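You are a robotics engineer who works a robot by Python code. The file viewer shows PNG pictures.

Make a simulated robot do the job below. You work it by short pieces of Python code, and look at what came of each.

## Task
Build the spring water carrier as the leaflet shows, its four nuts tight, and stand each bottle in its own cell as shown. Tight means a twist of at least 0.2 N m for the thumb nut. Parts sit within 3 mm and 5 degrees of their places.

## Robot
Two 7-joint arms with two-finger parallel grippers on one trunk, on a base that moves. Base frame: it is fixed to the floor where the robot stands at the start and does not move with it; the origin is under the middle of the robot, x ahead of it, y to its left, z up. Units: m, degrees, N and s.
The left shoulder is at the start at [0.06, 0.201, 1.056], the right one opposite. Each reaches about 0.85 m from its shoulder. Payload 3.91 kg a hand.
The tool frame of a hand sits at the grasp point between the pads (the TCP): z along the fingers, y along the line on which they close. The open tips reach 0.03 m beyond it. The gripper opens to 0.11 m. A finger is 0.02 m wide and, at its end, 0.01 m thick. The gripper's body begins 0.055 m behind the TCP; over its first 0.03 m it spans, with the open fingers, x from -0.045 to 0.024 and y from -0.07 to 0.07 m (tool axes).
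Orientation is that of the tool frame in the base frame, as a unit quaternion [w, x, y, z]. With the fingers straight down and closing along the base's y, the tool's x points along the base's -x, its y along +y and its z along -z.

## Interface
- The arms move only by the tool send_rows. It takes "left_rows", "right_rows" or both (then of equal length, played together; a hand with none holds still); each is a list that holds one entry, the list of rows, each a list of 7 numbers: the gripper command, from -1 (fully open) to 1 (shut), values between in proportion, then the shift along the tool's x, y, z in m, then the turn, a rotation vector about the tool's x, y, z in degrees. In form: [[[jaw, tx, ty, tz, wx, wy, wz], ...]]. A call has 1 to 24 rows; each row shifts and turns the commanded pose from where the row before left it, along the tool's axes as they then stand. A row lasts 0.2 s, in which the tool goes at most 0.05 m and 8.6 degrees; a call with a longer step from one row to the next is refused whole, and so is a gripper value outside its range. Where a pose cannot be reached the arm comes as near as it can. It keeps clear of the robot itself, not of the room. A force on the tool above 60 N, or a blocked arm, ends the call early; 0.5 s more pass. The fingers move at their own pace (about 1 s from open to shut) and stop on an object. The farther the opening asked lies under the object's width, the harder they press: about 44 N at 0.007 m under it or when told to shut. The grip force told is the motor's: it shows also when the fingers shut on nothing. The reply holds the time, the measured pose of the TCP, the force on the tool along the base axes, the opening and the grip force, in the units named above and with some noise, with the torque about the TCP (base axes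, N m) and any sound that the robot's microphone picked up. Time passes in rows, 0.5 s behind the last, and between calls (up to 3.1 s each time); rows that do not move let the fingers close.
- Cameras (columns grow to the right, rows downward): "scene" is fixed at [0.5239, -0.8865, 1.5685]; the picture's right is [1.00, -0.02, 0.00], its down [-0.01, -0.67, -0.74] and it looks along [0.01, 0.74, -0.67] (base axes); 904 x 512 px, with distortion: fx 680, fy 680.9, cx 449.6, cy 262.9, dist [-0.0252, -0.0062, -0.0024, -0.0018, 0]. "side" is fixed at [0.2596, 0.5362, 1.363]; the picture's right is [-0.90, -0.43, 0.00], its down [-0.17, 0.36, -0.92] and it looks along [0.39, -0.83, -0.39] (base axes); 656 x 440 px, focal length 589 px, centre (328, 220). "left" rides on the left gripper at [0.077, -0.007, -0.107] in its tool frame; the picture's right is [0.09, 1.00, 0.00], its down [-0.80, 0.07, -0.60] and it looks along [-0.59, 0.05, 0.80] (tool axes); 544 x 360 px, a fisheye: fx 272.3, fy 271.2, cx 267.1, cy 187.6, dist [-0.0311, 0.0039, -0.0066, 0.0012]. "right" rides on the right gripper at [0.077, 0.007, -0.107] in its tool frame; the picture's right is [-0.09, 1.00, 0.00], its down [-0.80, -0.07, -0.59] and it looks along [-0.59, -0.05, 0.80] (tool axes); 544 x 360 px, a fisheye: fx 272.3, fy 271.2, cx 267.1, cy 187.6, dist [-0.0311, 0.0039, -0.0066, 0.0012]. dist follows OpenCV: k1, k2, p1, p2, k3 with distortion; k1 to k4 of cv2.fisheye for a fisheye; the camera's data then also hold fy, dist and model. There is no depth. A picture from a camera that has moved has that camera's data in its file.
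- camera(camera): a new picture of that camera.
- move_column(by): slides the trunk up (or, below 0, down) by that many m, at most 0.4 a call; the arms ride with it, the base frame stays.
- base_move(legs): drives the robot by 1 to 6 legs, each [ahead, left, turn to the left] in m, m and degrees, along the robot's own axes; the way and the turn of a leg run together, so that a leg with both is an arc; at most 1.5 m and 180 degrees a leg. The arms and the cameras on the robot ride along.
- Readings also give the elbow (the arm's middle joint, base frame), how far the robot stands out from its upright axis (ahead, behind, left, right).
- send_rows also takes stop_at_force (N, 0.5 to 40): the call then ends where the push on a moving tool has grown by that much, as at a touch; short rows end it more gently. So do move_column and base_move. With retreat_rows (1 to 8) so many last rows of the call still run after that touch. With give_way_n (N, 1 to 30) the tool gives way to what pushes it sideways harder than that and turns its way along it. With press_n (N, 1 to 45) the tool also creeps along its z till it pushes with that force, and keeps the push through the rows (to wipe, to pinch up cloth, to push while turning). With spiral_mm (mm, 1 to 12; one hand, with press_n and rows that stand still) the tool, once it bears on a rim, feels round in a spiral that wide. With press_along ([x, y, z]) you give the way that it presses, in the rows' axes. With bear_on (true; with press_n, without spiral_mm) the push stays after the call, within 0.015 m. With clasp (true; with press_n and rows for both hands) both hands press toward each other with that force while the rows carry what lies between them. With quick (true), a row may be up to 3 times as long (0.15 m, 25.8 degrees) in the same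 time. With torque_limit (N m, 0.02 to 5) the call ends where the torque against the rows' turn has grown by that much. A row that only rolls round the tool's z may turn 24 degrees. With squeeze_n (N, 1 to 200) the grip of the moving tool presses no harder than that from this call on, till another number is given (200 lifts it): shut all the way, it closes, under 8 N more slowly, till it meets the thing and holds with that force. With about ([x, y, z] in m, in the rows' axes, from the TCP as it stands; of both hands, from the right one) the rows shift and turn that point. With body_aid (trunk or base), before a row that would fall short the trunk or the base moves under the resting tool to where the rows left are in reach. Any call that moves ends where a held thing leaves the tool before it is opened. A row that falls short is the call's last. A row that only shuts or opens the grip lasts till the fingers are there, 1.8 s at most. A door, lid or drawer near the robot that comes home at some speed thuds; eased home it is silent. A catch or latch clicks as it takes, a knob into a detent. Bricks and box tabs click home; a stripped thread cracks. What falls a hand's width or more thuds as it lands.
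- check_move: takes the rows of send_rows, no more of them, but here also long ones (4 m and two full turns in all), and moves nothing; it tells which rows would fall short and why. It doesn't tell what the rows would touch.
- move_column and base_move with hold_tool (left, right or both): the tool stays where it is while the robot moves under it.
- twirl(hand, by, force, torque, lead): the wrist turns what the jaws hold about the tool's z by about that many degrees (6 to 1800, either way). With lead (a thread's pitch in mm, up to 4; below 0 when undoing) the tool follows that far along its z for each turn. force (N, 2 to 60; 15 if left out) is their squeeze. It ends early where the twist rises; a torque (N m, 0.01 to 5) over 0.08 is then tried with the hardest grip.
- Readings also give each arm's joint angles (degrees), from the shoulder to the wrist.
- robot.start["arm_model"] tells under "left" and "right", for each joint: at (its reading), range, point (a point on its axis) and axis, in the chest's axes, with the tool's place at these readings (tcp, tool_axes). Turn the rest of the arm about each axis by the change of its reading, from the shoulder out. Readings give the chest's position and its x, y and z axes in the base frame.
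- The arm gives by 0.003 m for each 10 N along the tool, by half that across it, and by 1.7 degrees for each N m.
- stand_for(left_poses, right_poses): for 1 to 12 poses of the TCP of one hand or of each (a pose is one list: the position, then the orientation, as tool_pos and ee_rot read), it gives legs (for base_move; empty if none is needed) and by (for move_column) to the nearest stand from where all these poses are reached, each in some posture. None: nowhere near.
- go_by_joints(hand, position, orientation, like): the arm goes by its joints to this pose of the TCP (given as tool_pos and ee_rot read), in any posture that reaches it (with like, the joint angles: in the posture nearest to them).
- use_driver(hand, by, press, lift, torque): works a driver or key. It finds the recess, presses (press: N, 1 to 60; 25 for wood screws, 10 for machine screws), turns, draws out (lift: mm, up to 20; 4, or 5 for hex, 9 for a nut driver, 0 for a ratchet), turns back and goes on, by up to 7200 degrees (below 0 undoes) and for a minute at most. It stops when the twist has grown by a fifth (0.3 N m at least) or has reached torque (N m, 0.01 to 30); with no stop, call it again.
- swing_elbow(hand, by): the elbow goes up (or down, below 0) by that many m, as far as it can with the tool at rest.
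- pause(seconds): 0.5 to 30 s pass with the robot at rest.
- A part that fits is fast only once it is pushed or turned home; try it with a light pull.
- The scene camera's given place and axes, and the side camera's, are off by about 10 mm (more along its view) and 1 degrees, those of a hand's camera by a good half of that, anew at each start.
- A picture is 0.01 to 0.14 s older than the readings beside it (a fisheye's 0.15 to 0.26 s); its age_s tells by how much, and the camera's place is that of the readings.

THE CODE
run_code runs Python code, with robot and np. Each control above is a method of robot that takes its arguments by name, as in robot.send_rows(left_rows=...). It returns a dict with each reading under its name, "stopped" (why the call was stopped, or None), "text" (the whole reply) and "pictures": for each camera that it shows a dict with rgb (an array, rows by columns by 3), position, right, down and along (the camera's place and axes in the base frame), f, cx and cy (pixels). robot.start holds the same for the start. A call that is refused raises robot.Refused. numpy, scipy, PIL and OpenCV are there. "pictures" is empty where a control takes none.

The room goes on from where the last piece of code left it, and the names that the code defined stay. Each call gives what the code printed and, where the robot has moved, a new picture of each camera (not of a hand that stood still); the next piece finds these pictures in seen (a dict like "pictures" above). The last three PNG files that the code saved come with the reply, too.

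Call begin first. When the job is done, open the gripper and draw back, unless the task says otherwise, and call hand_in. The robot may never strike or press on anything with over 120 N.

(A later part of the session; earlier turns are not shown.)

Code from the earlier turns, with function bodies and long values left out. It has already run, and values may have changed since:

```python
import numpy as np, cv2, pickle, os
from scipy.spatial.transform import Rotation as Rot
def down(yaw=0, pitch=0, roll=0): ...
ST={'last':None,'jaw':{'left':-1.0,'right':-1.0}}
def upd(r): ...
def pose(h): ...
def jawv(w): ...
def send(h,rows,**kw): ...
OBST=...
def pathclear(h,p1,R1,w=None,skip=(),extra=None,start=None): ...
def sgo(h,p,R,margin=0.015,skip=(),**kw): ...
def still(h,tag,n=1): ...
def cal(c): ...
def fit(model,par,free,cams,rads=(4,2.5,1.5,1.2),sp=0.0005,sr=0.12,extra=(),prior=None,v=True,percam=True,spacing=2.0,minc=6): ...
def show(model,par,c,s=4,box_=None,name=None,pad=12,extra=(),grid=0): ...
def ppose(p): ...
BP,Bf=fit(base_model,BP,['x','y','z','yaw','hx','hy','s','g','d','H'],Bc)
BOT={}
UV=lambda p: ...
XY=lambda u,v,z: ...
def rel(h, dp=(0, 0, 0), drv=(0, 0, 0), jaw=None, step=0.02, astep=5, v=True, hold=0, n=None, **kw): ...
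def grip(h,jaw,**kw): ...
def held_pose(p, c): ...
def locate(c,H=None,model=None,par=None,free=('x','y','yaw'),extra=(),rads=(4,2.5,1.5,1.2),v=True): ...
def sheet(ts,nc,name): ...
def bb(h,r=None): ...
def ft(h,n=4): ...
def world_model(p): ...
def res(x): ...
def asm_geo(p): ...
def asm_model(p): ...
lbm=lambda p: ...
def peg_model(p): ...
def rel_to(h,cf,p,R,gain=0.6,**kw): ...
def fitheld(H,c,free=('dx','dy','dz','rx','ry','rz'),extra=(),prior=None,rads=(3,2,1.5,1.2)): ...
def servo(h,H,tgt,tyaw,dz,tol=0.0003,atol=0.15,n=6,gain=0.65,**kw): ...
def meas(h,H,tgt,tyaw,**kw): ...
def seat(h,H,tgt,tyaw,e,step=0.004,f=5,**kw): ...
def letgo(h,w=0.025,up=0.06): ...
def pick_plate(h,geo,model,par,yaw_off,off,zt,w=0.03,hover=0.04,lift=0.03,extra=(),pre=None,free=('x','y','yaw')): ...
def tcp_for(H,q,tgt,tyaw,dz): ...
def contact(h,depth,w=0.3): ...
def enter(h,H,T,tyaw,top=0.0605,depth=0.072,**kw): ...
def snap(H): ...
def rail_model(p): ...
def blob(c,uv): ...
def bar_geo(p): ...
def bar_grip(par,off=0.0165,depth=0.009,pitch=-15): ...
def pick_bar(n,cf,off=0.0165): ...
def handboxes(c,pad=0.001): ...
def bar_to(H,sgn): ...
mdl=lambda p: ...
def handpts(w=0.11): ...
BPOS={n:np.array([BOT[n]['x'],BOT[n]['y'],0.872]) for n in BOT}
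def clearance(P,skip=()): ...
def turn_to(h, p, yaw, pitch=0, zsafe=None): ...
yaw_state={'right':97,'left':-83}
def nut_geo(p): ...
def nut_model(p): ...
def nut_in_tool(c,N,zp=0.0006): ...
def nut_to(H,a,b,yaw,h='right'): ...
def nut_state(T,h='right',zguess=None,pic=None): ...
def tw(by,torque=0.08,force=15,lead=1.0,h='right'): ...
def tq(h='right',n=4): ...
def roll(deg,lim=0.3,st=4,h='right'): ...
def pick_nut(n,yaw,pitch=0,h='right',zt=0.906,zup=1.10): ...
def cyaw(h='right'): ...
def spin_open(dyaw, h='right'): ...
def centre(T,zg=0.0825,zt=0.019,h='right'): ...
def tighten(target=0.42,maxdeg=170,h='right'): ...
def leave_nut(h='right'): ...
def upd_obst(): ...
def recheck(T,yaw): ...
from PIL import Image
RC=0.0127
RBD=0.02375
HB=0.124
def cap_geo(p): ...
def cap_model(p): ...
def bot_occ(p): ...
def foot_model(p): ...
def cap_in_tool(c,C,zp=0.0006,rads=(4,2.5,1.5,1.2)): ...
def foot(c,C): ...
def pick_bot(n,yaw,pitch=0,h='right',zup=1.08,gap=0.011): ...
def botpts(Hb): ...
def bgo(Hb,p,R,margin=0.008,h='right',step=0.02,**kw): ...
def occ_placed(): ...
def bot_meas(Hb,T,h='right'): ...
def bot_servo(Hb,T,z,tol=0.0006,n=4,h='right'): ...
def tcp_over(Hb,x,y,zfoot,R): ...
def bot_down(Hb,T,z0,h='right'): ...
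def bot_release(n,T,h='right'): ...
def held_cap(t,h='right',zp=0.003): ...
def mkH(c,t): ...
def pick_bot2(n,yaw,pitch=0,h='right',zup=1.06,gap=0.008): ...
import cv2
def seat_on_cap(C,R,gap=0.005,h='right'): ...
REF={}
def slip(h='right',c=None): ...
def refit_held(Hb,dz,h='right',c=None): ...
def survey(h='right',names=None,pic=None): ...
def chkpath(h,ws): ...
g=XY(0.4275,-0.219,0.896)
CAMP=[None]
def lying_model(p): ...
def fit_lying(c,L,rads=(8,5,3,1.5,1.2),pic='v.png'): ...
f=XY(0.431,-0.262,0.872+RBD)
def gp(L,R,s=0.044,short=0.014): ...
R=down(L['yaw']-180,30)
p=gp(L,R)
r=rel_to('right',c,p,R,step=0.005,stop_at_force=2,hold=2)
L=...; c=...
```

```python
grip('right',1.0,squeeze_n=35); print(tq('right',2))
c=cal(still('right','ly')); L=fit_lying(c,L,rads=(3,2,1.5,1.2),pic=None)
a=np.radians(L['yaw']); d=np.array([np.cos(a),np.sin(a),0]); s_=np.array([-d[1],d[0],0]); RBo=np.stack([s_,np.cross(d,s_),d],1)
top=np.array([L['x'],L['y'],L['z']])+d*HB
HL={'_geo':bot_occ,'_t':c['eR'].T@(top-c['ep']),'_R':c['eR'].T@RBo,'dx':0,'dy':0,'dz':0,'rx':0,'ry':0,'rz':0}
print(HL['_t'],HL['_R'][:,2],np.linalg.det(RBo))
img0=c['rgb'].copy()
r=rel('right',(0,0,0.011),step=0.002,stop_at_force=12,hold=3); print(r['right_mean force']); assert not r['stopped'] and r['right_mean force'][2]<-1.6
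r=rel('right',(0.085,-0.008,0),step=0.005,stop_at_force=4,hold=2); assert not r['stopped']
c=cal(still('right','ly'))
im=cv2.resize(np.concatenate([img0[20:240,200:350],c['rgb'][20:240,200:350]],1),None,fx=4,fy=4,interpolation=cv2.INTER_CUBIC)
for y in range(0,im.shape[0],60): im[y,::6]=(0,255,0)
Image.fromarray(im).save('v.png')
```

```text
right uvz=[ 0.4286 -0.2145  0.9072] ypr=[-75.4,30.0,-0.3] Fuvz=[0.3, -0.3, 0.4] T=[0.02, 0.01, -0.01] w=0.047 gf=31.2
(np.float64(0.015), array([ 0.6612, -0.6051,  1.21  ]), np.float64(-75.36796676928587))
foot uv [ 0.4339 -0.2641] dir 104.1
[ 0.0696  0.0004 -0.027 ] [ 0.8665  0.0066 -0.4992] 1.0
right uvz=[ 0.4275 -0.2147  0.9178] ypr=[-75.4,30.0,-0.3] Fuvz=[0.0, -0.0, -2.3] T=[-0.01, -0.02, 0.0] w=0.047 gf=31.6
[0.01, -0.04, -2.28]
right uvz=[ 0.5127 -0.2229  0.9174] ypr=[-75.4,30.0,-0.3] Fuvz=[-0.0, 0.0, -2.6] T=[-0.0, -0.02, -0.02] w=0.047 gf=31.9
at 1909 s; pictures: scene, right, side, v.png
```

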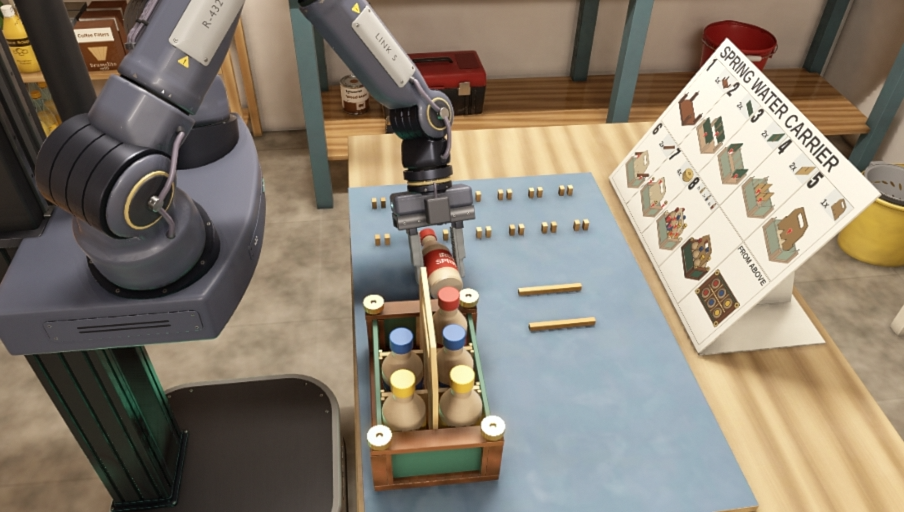

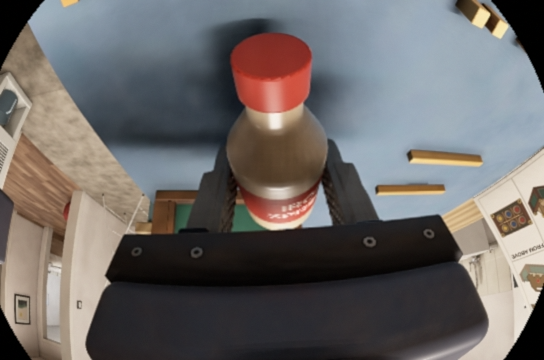

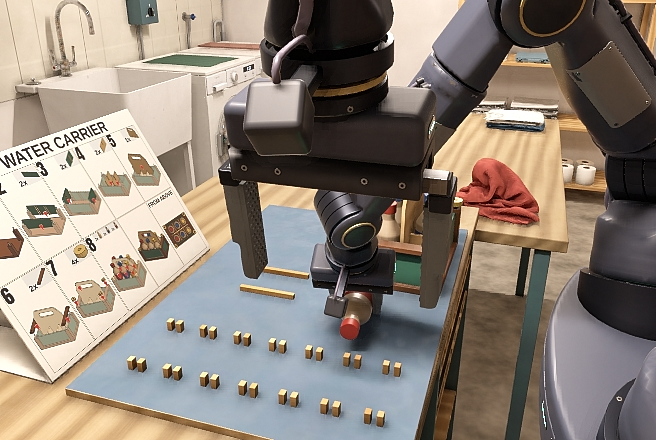

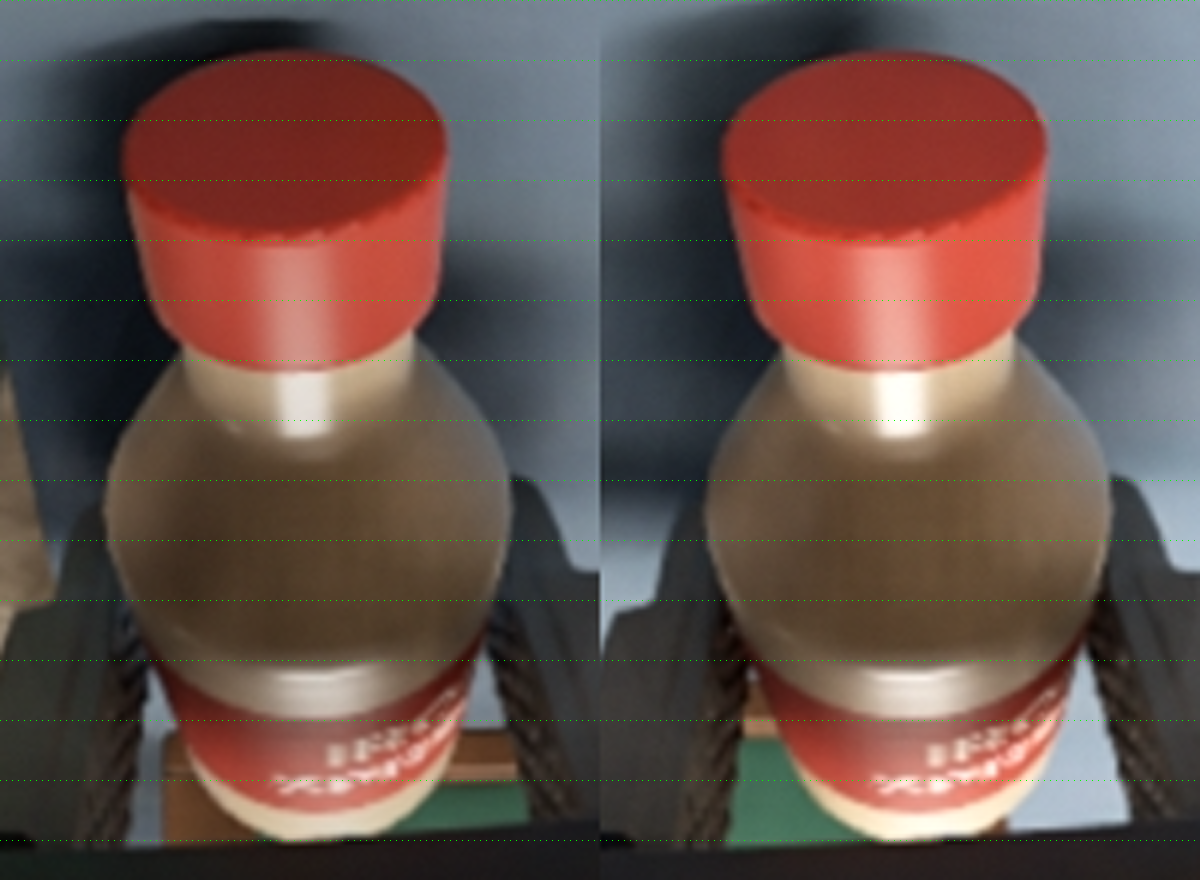

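```python
def low(uv,R,Hh,gapz=0.011):
    z=(botpts(Hh)@R.T)[:,2].min(); return XY(uv[0],uv[1],0.872+gapz-z)
def armclear(h='right'):
    p,R=pose(h); w=p-R[:,2]*0.205; e=np.array(ST['last'][h+'_elbow'])
    print('   arm axis clearance',clearance(np.array([w+(e-w)*s for s in np.linspace(0,1,12)])),'wrist',UV(w),'elbow',UV(e),ST['last'][h+'_joint angles'])
for uv,yaw,pit in (((0.545,-0.21),-105,30),((0.565,-0.20),-135,30),((0.575,-0.195),-167,30),((0.59,-0.193),-167,0),((0.60,-0.192),-167,-30)):
    R=down(yaw,pit); bgo(HL,low(uv,R,HL),R,margin=0.005,step=0.008); armclear()
    assert ST['last']['right_gripper_width']>0.044
c=cal(still('right','ly'))
im=cv2.resize(np.concatenate([img0[20:240,200:350],c['rgb'][20:240,200:350]],1),None,fx=4,fy=4,interpolation=cv2.INTER_CUBIC)
for y in range(0,im.shape[0],60): im[y,::6]=(0,255,0)
Image.fromarray(im).save('v.png')
```

```text
right p=[ 0.5666 -0.1413  0.9202] ypr=[-105.2,30.1,0.0] F=[-0.1, -1.4, -2.9] T=[0.01, 0.0, 0.0] w=0.047 gf=31.5
   arm axis clearance (0.2096, 'peg3-1') wrist [ 0.5838 -0.1141  1.0976] elbow [ 0.359  -0.1149  1.3182] [-45.5, 71.6, -43.0, 84.6, 0.4, 61.2, 131.5]
right p=[ 0.5853 -0.1304  0.9169] ypr=[-134.8,29.9,0.0] F=[0.6, 0.6, -1.9] T=[-0.01, -0.01, -0.01] w=0.047 gf=31.2
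   arm axis clearance (0.2069, 'peg4-1') wrist [ 0.6453 -0.1376  1.0947] elbow [ 0.397  -0.1338  1.2868] [-37.6, 75.5, -44.5, 70.7, 12.2, 76.8, 148.9]
right p=[ 0.594  -0.1223  0.9192] ypr=[-167.1,29.6,-0.2] F=[0.3, 0.1, -2.6] T=[0.0, -0.01, 0.01] w=0.047 gf=31.2
   arm axis clearance (0.2172, 'peg4-1') wrist [ 0.6754 -0.1841  1.0975] elbow [ 0.4171 -0.1618  1.2765] [-30.9, 75.7, -45.9, 64.9, 25.1, 84.6, 170.6]
right p=[ 0.6088 -0.1216  0.9391] ypr=[-166.9,0.3,0.3] F=[-0.6, 0.9, -2.4] T=[-0.03, 0.03, -0.04] w=0.047 gf=31.8
   arm axis clearance (0.2287, 'st11') wrist [ 0.5903 -0.1937  1.1441] elbow [ 0.3595 -0.1432  1.346 ] [-43.5, 64.3, -51.4, 89.3, 33.9, 49.5, 162.0]
right p=[ 0.6207 -0.118   0.9426] ypr=[-167.2,-30.1,-0.3] F=[0.3, -0.1, -2.4] T=[0.03, 0.02, 0.02] w=0.047 gf=31.4
   arm axis clearance (0.1868, 'h3') wrist [ 0.4995 -0.204   1.1199] elbow [ 0.3456 -0.224   1.3925] [-35.6, 49.9, -30.2, 110.4, 45.1, -1.4, 143.5]
at 1920 s; pictures: scene, right, side, v.png
```

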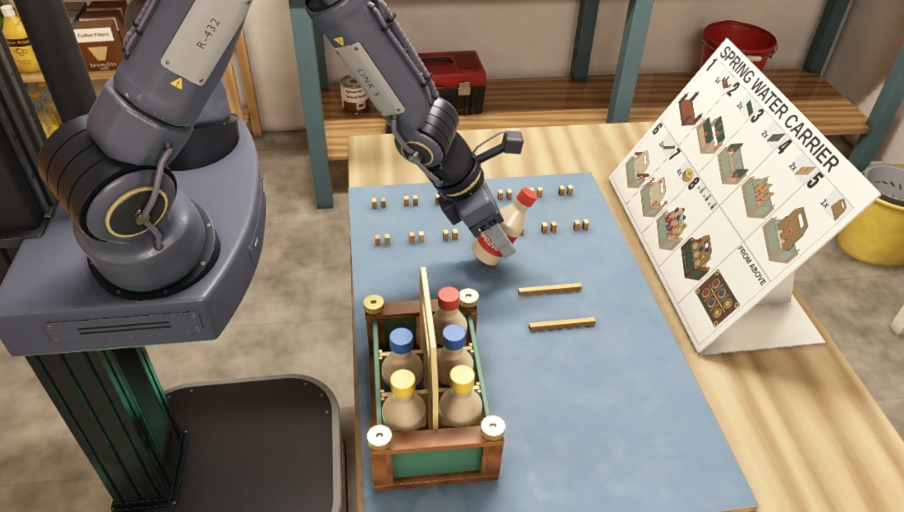

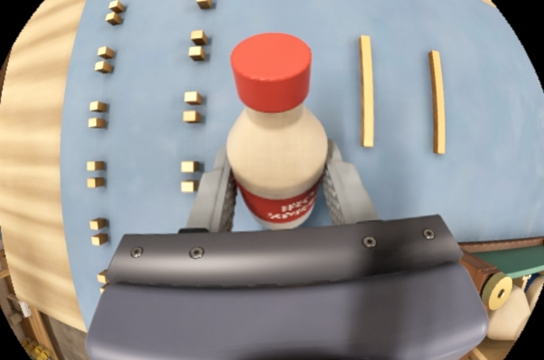

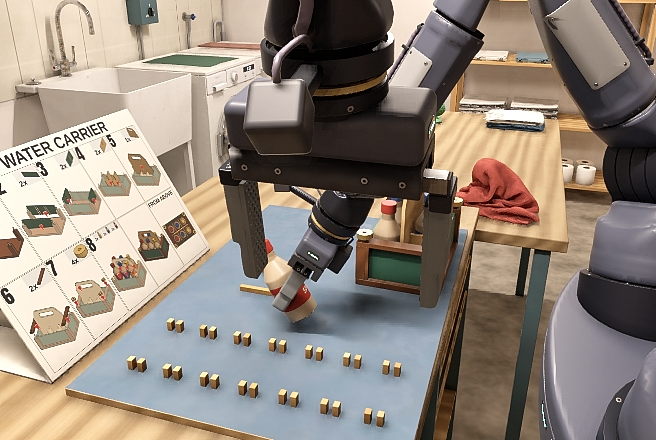

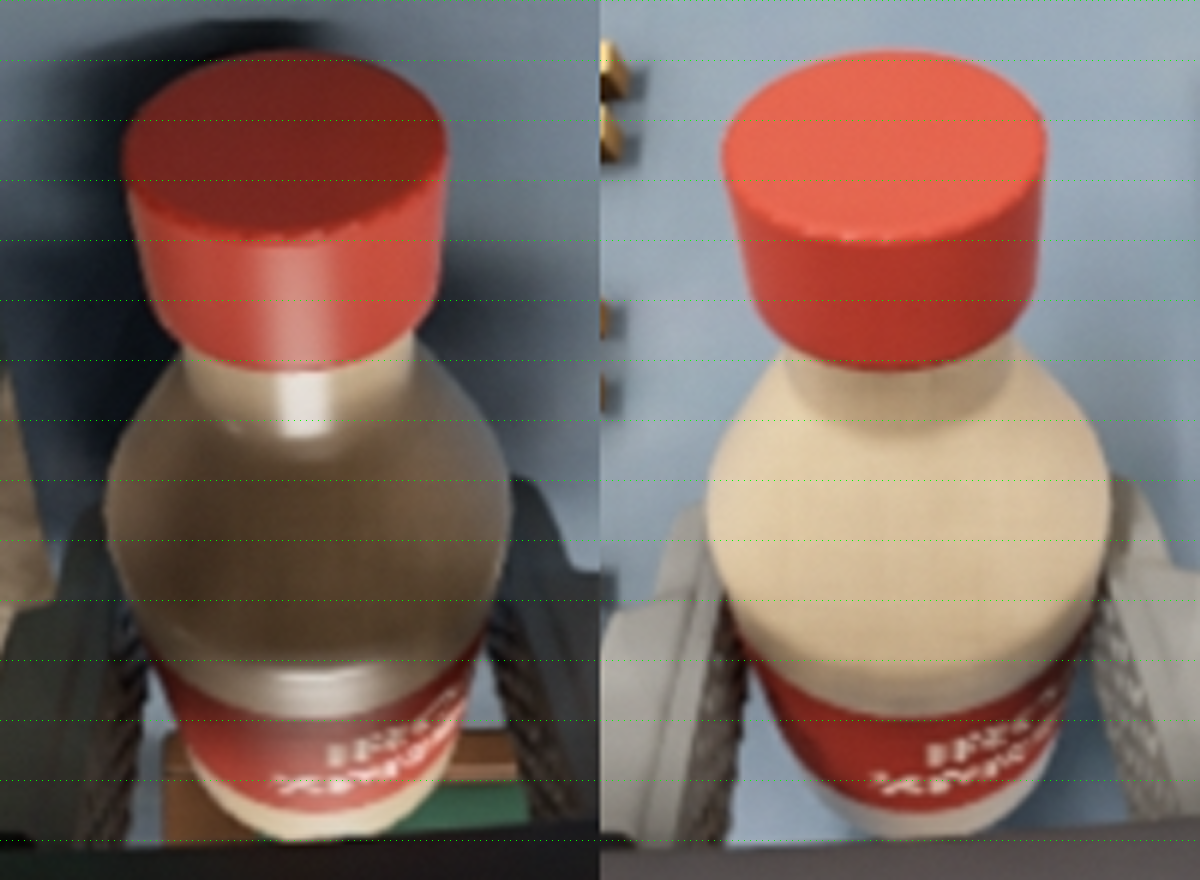

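```python
R=down(-167,-60); print('bottle axis',R@HL['_R'][:,2])
bgo(HL,low((0.615,-0.191),down(-167,-45),HL),down(-167,-45),margin=0.005,step=0.008); armclear()
bgo(HL,low((0.625,-0.19),R,HL,0.009),R,margin=0.005,step=0.008); armclear()
print('axis now',pose('right')[1]@HL['_R'][:,2])
r=rel('right',(0,0,-0.013),step=0.001,stop_at_force=3,hold=2); print(tq('right',2)); assert r['stopped']
```

```text
bottle axis [ 0.0024 -0.0062  1.    ]
right p=[ 0.6329 -0.1136  0.9401] ypr=[-167.1,-44.7,-0.0] F=[-0.3, -0.3, -2.7] T=[-0.03, -0.02, 0.02] w=0.047 gf=31.4
   arm axis clearance (0.1687, 'h1') wrist [ 0.4709 -0.2048  1.0858] elbow [ 0.3782 -0.292   1.3726] [-17.9, 49.1, -8.4, 115.6, 29.8, -29.5, 148.8]
right p=[ 0.6427 -0.112   0.9325] ypr=[-167.2,-60.1,-0.2] F=[0.5, 0.8, -1.9] T=[-0.03, 0.06, 0.0] w=0.047 gf=31.2
   arm axis clearance (0.1404, 'st-11') wrist [ 0.4476 -0.208   1.0348] elbow [ 0.4167 -0.3227  1.3265] [-7.5, 56.7, 0.3, 117.7, 14.3, -54.7, 155.0]
axis now [ 0.0017 -0.0081  1.    ]
right uvz=[ 0.624  -0.1908  0.9221] ypr=[-167.2,-60.1,-0.2] Fuvz=[-0.3, 0.5, 0.1] T=[-0.01, -0.03, 0.0] w=0.047 gf=31.0 STOP:stopped in row 14 (right hand): the force on the tool changed by as much as was asked; the commanded pose now 
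(np.float64(0.015), array([ 0.0609,  0.7834, -0.83  ]), np.float64(-167.23723780492375))
at 1928 s; pictures: scene, right, side
```

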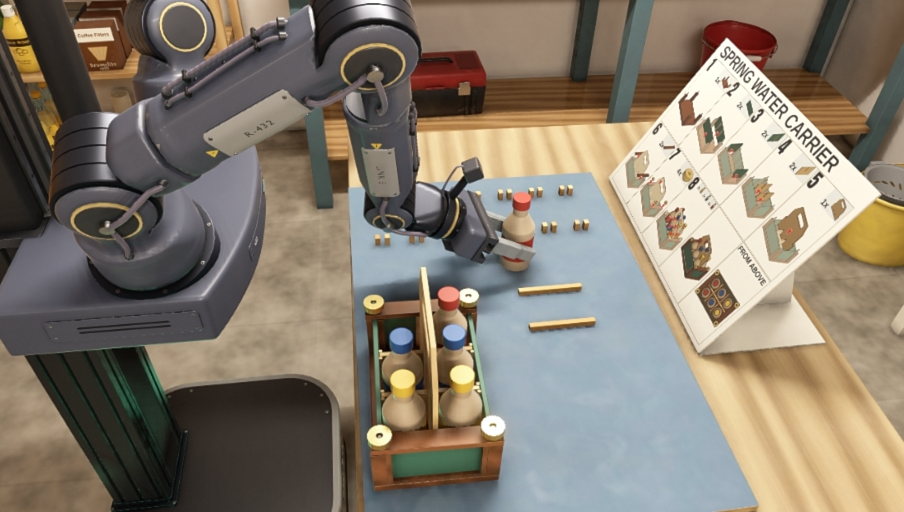

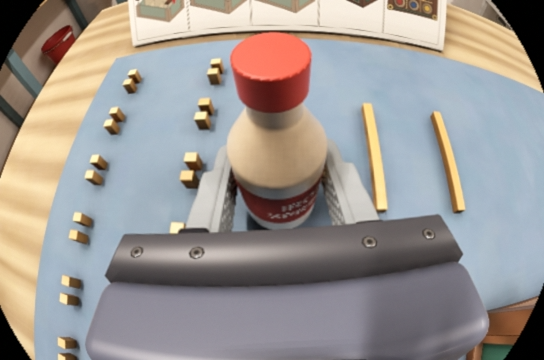

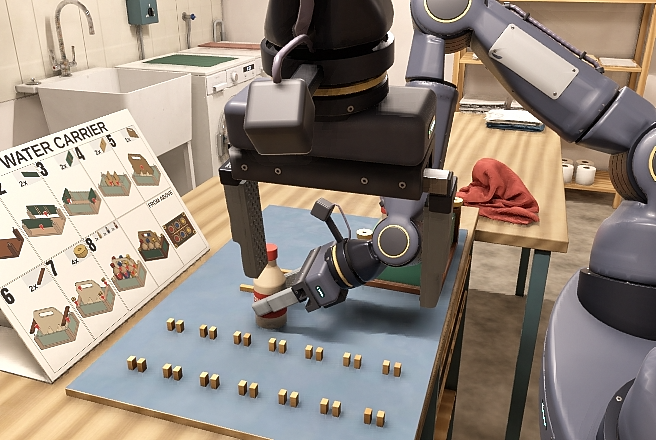

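```python
p,R0=pose('right'); P=p+R0@HL['_t']; print(UV(P))
grip('right',jawv(0.072))
r=rel('right',UV(-R0[:,2]*0.045+[0,0,0.02]),step=0.006,stop_at_force=3,hold=1); assert not r['stopped']
BPOS['red2']=np.array([P[0],P[1],0.872]); BOT['red2'].update(x=P[0],y=P[1])
assert sgo('right',XY(0.575,-0.195,1.07),down(-167,-60),margin=0.008,step=0.02); armclear()
assert sgo('right',XY(0.57,-0.20,1.10),down(-160,0),step=0.02); armclear()
yaw_state['right']=-160
turn_to('right',XY(0.60,-0.20,1.10),6); armclear()
```

```text
[ 0.6354 -0.1901  0.9959]
right uvz=[ 0.6241 -0.1903  0.9224] ypr=[-167.2,-60.1,-0.2] Fuvz=[0.2, 0.3, -0.1] T=[0.06, -0.03, -0.01] w=0.072 gf=0.1
right uvz=[ 0.5875 -0.1945  0.9655] ypr=[-167.2,-60.1,-0.2] Fuvz=[-0.1, 0.0, -0.4] T=[0.0, 0.02, -0.05] w=0.072 gf=0.1
right p=[ 0.5929 -0.1228  1.0681] ypr=[-167.2,-60.1,-0.3] F=[-0.8, -0.4, 0.0] T=[0.0, 0.01, -0.03] w=0.072 gf=0.1
   arm axis clearance (0.2159, 'h6') wrist [ 0.3969 -0.2132  1.1704] elbow [ 0.2931 -0.3606  1.4305] [-13.4, 28.9, 5.5, 130.7, 33.0, -43.0, 141.6]
right p=[ 0.5911 -0.1282  1.1001] ypr=[-159.7,0.2,-0.0] F=[0.2, 0.4, -0.1] T=[0.0, -0.01, 0.0] w=0.072 gf=0.1
   arm axis clearance (0.3135, 'h6') wrist [ 0.5719 -0.1992  1.3051] elbow [ 0.32   -0.3562  1.4145] [-10.0, 33.8, 12.4, 87.0, 152.6, -69.9, 19.4]
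right p=[ 0.621  -0.1245  1.0989] ypr=[6.2,-0.1,-0.1] F=[0.2, -0.6, -1.1] T=[-0.01, 0.0, 0.02] w=0.072 gf=0.0
   arm axis clearance (0.282, 'h6') wrist [ 0.6016 -0.1989  1.3039] elbow [ 0.3725 -0.408   1.3489] [9.2, 44.9, 44.4, 79.5, 132.1, -81.6, -136.5]
at 1943 s; pictures: scene, right, side
```

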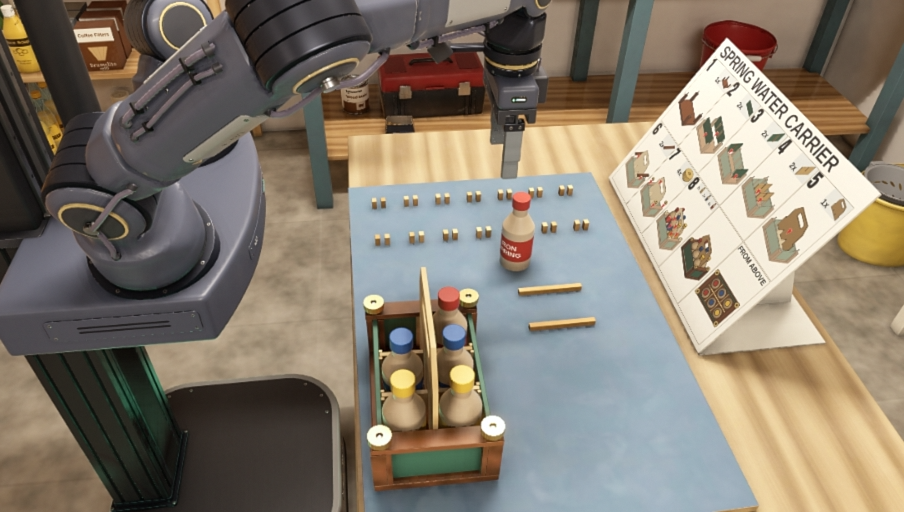

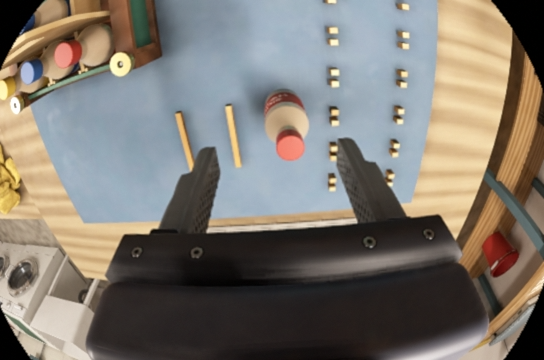

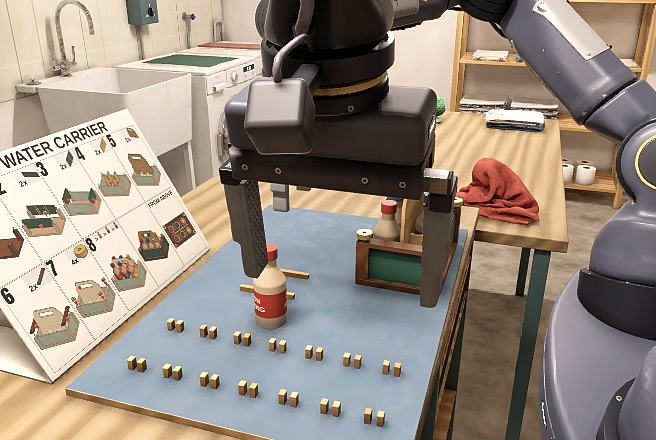

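```python
assert sgo('right',XY(0.55,-0.22,1.27),down(6))
p,R=pose('right'); qv=Rot.from_matrix(R).as_quat(); qv=[float(qv[3]),*map(float,qv[:3])]
try:
    r=upd(robot.go_by_joints(hand='right',position=[float(x) for x in p],orientation=qv,like=[-15,15,-18,80,-12,85,-10]))
    print(bb('right'),r['stopped']); armclear()
except robot.Refused as e: print('refused',e)
```

```text
right p=[ 0.5712 -0.1533  1.2711] ypr=[6.1,-0.1,0.1] F=[-0.6, -0.2, 0.3] T=[0.0, -0.03, -0.01] w=0.072 gf=0.0
right uvz=[ 0.5481 -0.2215  1.2707] ypr=[6.1,-0.1,0.2] Fuvz=[-1.0, 0.7, 0.5] T=[0.04, 0.03, -0.02] w=0.072 gf=0.0 None
   arm axis clearance (0.4334, 'h6') wrist [ 0.5484 -0.2224  1.4757] elbow [ 0.247  -0.3095  1.4573] [-39.0, 25.1, -23.8, 69.2, -9.2, 93.4, 17.5]
at 1950 s; pictures: scene, right, side
```

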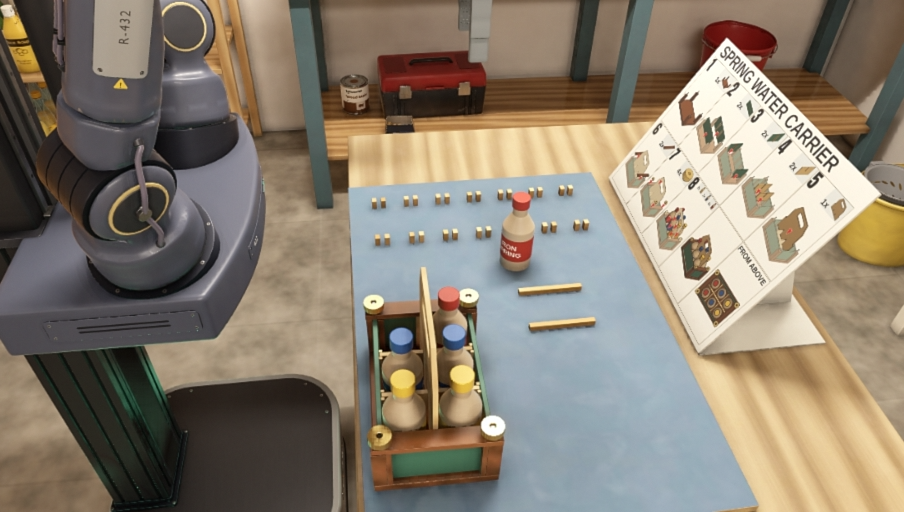

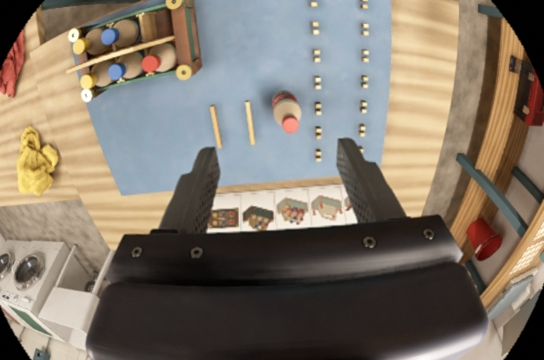

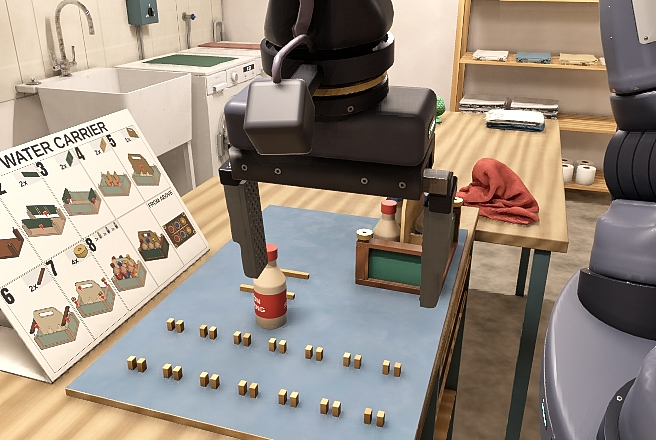

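```python
R=down(BP['yaw']); C=dict(x=BOT['red2']['x'],y=BOT['red2']['y'],z=0.996,yaw=0,r=RC); yaw_state['right']=6
assert sgo('right',[C['x'],C['y'],1.10],R,jaw=jawv(0.042))
assert sgo('right',[C['x'],C['y'],1.045],R,margin=0.005,step=0.02)
c,C,t=seat_on_cap(C,R,gap=0.013)
r=rel('right',(0,0,0.007),step=0.002,stop_at_force=12,hold=3); c,s=slip(); print(r['right_mean force'])
assert abs(s)<=1 and r['right_mean force'][2]<-1.6
c,C,t2=held_cap(REF['t'],zp=0.0005); F,d=foot(c,C); print(t2,d); Hb=mkH(c,t2); BPOS.pop('red2',None)
bgo(Hb,XY(0.57,-0.25,pose('right')[0][2]),R,step=0.015,margin=0.004); c,s=slip(); assert abs(s)<=2 and ST['last']['right_gripper_width']>0.02
bgo(Hb,tcp_over(Hb,0.008,0.148,-0.004,R),R,step=0.015,margin=0.004); c,s=slip(); assert abs(s)<=2 and ST['last']['right_gripper_width']>0.02
REF['img']=c['rgb'].copy()
T=np.array([-0.030,0.060])
q,cf,ex,top,ft_,RB=bot_meas(Hb,T)
c,C,t2=held_cap(Hb['_t'],zp=0.0005); F,d=foot(c,C); print(t2,d)
sheet([show(asm_model,q,cf,3,(0,0,400,260),extra=ex),show(foot_model,F,c,4,(205,45,345,205))],2,'ns.png')
```

```text
right p=[ 0.6558 -0.111   1.1018] ypr=[5.6,-0.0,-0.1] F=[-0.3, -0.1, 0.2] T=[-0.01, -0.04, -0.04] w=0.0419 gf=0.1
right p=[ 0.6524 -0.1124  1.0437] ypr=[5.6,-0.0,-0.1] F=[-0.8, -0.7, -0.1] T=[-0.01, 0.01, -0.01] w=0.0419 gf=0.1
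   move [  3.3   2.3 -35.4] [ 0.08 -0.05 -0.04]
right uvz=[ 0.6381 -0.1881  1.0078] ypr=[5.6,-0.0,-0.1] Fuvz=[0.1, -0.4, -0.3] T=[0.01, 0.01, 0.01] w=0.0419 gf=0.0
   cap in tool [ 0.001  -0.0006  0.0119]
   cap in tool [ 0.001  -0.0006  0.012 ]
   cap in tool [-0.0002 -0.0001  0.0118]
right uvz=[ 0.6356 -0.1896  1.0079] ypr=[5.6,-0.2,-0.3] Fuvz=[-0.1, -0.6, 0.9] T=[-0.06, -0.05, 0.02] w=0.0249 gf=43.5
   gripped [0.0001 0.0003 0.0116]
right uvz=[ 0.6348 -0.1892  1.0159] ypr=[5.6,-0.2,-0.2] Fuvz=[-0.1, -0.0, -2.0] T=[0.01, -0.04, -0.01] w=0.0249 gf=43.9
   slip px 0 0 score 1.00 w 0.0249
[-0.07, -0.02, -2.03]
[0.0001 0.0004 0.0116] [0.6066 0.2428]
right p=[ 0.5978 -0.1788  1.0145] ypr=[5.6,-0.1,0.2] F=[-0.4, -0.5, -1.7] T=[-0.02, 0.0, -0.02] w=0.0249 gf=43.6
   slip px -1 0 score 0.99 w 0.0249
right p=[ 0.5153 -0.2344  1.017 ] ypr=[5.6,0.4,0.3] F=[0.0, 0.3, -2.0] T=[0.02, -0.03, 0.04] w=0.0249 gf=43.8
   slip px -1 -1 score 0.95 w 0.0249
   cap err [36.9 89.1] foot err [38.1 90.2] foot z -0.0032 | carrier [ 0.4725 -0.4434] yaw 5.66
[0.     0.0005 0.0115] [1.5147 1.3217]
at 1971 s; pictures: scene, right, side, ns.png
```

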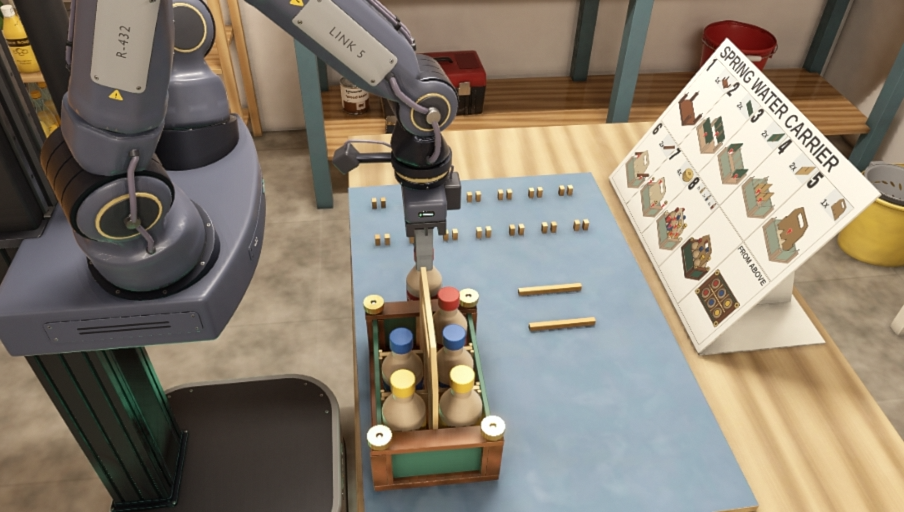

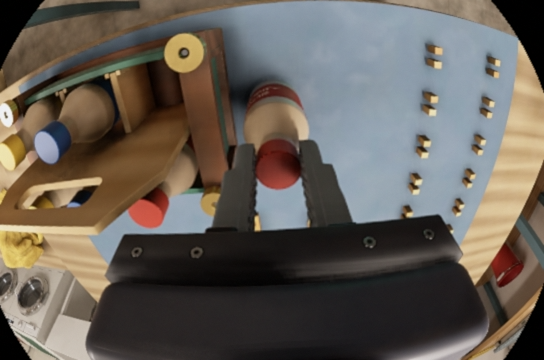

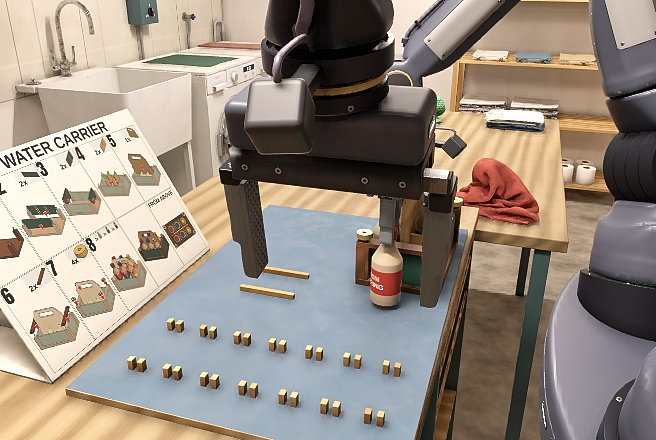

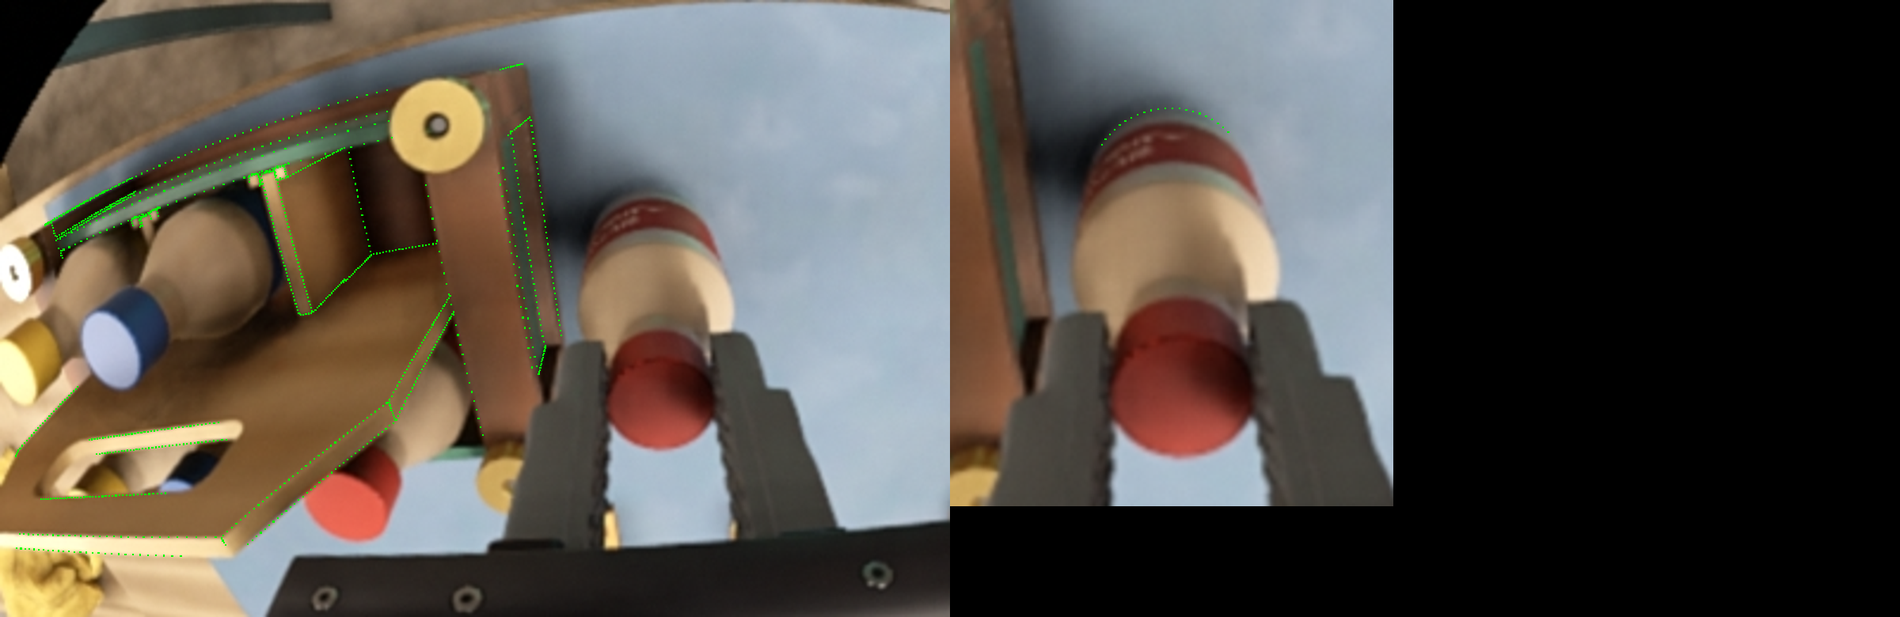

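```python
BP.update({k:q[k] for k in ('x','y','yaw')})
m=0.6*top+0.4*ft_; cur=np.array([m[0],m[1],ft_[2]])
W=[(cur[0],cur[1],0.012),(0.004,0.1496,0.040),(-0.008,0.149,0.068),(-0.022,0.147,0.092),(-0.036,0.140,0.102),(-0.038,0.118,0.102),(-0.038,0.090,0.102),(-0.036,0.068,0.101),(-0.0325,0.0605,0.097),(-0.0315,0.060,0.086)]
p0,R0=pose('right'); Rc=down(BP['yaw']); rows=[]; prev=cur; ws=[]
for w in W:
    d=RB@(np.array(w)-prev); rows.append([1.0,*map(float,Rc.T@d),0,0,0]); prev=np.array(w); ws.append((p0+RB@(prev-cur),R0))
print([clearance(botpts(Hb)@Rc.T+p) for p,_ in ws]); t_=chkpath('right',ws); print(t_); assert 'every row' in t_
r=send('right',rows); print(bb('right'),r['stopped'])
assert not r['stopped'] and r['right_gripper_width']>0.02
c=cal(still('right','bm')); c,s=slip(c=c)
q,cf,ex=locate(c,Hb,model=asm_model,extra=occ_placed(),v=False); P_,R_=held_pose(Hb,cf); B,RB=ppose(q); top=RB.T@(P_-B); ft_=RB.T@(P_+R_@[0,0,-HB]-B)
m=0.5*top+0.5*ft_; e=T-m[:2]-[0.0005,0]; print('cap',(top[:2]-T)*1000,'foot',(ft_[:2]-T)*1000,ft_[2])
assert max(abs(e))<0.004 and abs(s)<=3
r=rel('right',UV(RB@[e[0]*0.85,e[1]*0.85,-0.010]),step=0.005,hold=0,stop_at_force=2.5); assert not r['stopped']
r=rel('right',(0,0,0.008-(ft_[2]-0.010)),step=0.005,stop_at_force=2.5,hold=2); print(r['stopped']); c,s=slip()
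q,cf,ex,top,ft_,RB=bot_meas(Hb,T)
```

```text
[(0.0144, 'base'), (0.0145, 'base'), (0.014, 'base'), (0.0213, 'st-11'), (0.0204, 'st-11'), (0.0196, 'st-11'), (0.0109, 'h0'), (0.0089, 'h0'), (0.0054, 'h0'), (0.0044, 'h0')]
every row is in reach
right uvz=[ 0.4424 -0.3832  1.1036] ypr=[5.7,0.2,-0.1] Fuvz=[0.2, 1.4, -3.5] T=[0.02, 0.02, 0.0] w=0.0249 gf=44.2 None
   slip px 0 0 score 0.98 w 0.0249
cap [-1.6089 -0.2165] foot [-0.5877 -0.2187] 0.0833637903033454
right uvz=[ 0.4434 -0.3826  1.0942] ypr=[5.7,0.2,-0.1] Fuvz=[0.5, 0.8, -2.4] T=[0.0, 0.02, -0.01] w=0.0249 gf=44.0
right uvz=[ 0.4431 -0.3831  1.0276] ypr=[5.7,0.2,-0.1] Fuvz=[0.2, 0.0, -2.3] T=[-0.03, 0.0, -0.01] w=0.0249 gf=44.4
None
   slip px 1 0 score 0.96 w 0.0249
   cap err [-0.9  0.2] foot err [-0.1  0.3] foot z 0.0090 | carrier [ 0.473  -0.4432] yaw 5.83
at 1979 s; pictures: scene, right, side
```

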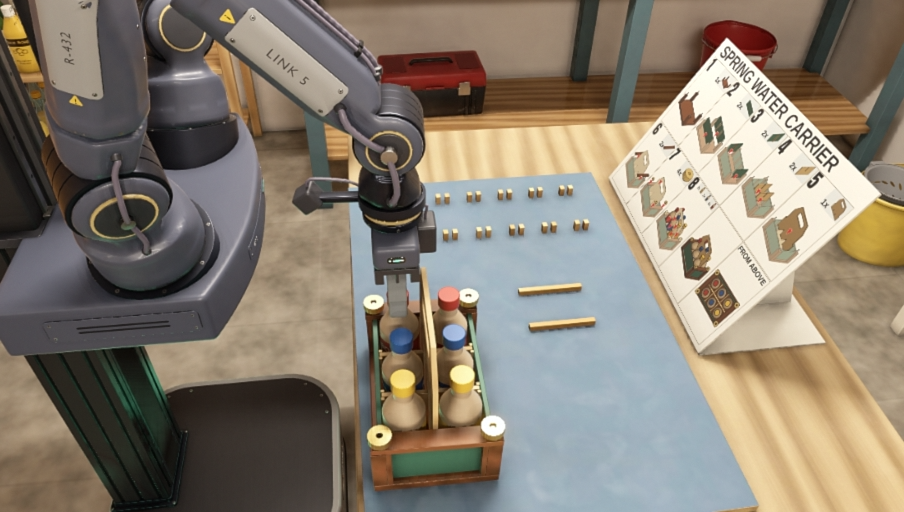

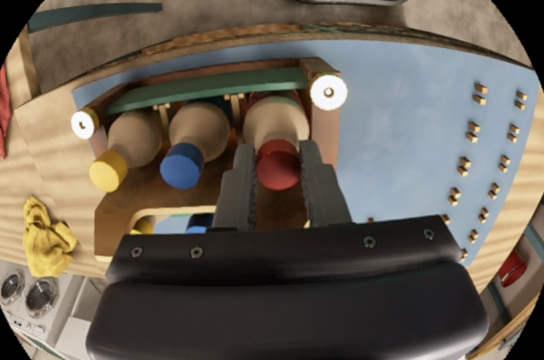

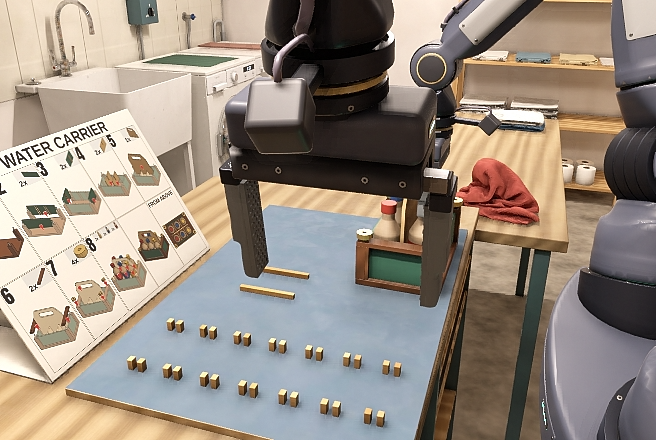

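```python
BP.update({k:q[k] for k in ('x','y','yaw')})
r=rel('right',(0,0,-ft_[2]-0.003),step=0.001,stop_at_force=2.5,hold=2); print(tq('right',2))
q,cf,ex,top,ft_,RB=bot_meas(Hb,T)
assert r['stopped'] and abs(ft_[2])<0.003
bot_release('red2',T)
B,RB=ppose(BP)
assert sgo('right',B+RB@[0.035,0,0.235],down(BP['yaw']),jaw=jawv(0.10))
q,cf,o1=survey(names=['yel2','blue1','red2'],pic='su.png')
assert sgo('right',B+RB@[0.115,0,0.235],down(BP['yaw']))
q,cf,o2=survey(names=['yel1','blue2','red1'],pic='su2.png')
```

```text
right uvz=[ 0.4428 -0.3837  1.0205] ypr=[5.7,0.1,-0.1] Fuvz=[0.3, -0.3, -1.1] T=[-0.03, 0.02, 0.01] w=0.0249 gf=43.9 STOP:stopped in row 10 (right hand): the force on the tool changed by as much as was asked; the commanded pose now 
(np.float64(-0.01), array([-0.377 , -0.3215, -0.925 ]), np.float64(5.7306454104458995))
   cap err [-1.4  0.5] foot err [-0.7  0.4] foot z 0.0017 | carrier [ 0.4726 -0.4438] yaw 5.91
right uvz=[ 0.4431 -0.3835  1.0209] ypr=[5.6,-0.0,-0.1] Fuvz=[-0.1, 0.1, -0.3] T=[-0.01, 0.01, 0.0] w=0.0399 gf=0.0
right uvz=[ 0.4424 -0.3835  1.1218] ypr=[5.6,0.1,-0.1] Fuvz=[-0.5, -0.5, -0.3] T=[0.0, 0.03, 0.01] w=0.0399 gf=0.0
right p=[ 0.558  -0.3776  1.119 ] ypr=[5.7,0.0,0.1] F=[-0.8, 0.5, -1.3] T=[-0.01, -0.03, -0.01] w=0.0999 gf=0.1
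carrier [ 0.4733 -0.4419] yaw 5.63
   blue1 [-0.1 -0.5]
   yel2 [-1.9 -0.2]
   red2 [-0.2  0.6]
right p=[ 0.6371 -0.3701  1.1177] ypr=[5.6,0.0,0.1] F=[0.4, 0.0, 0.2] T=[0.03, -0.03, -0.01] w=0.0999 gf=0.1
carrier [ 0.4717 -0.4418] yaw 5.57
   blue2 [-0.8 -0.8]
   yel1 [ 0.7 -0.7]
   red1 [ 0.4 -0.3]
at 1991 s; pictures: scene, right, side, su.png, su2.png
```

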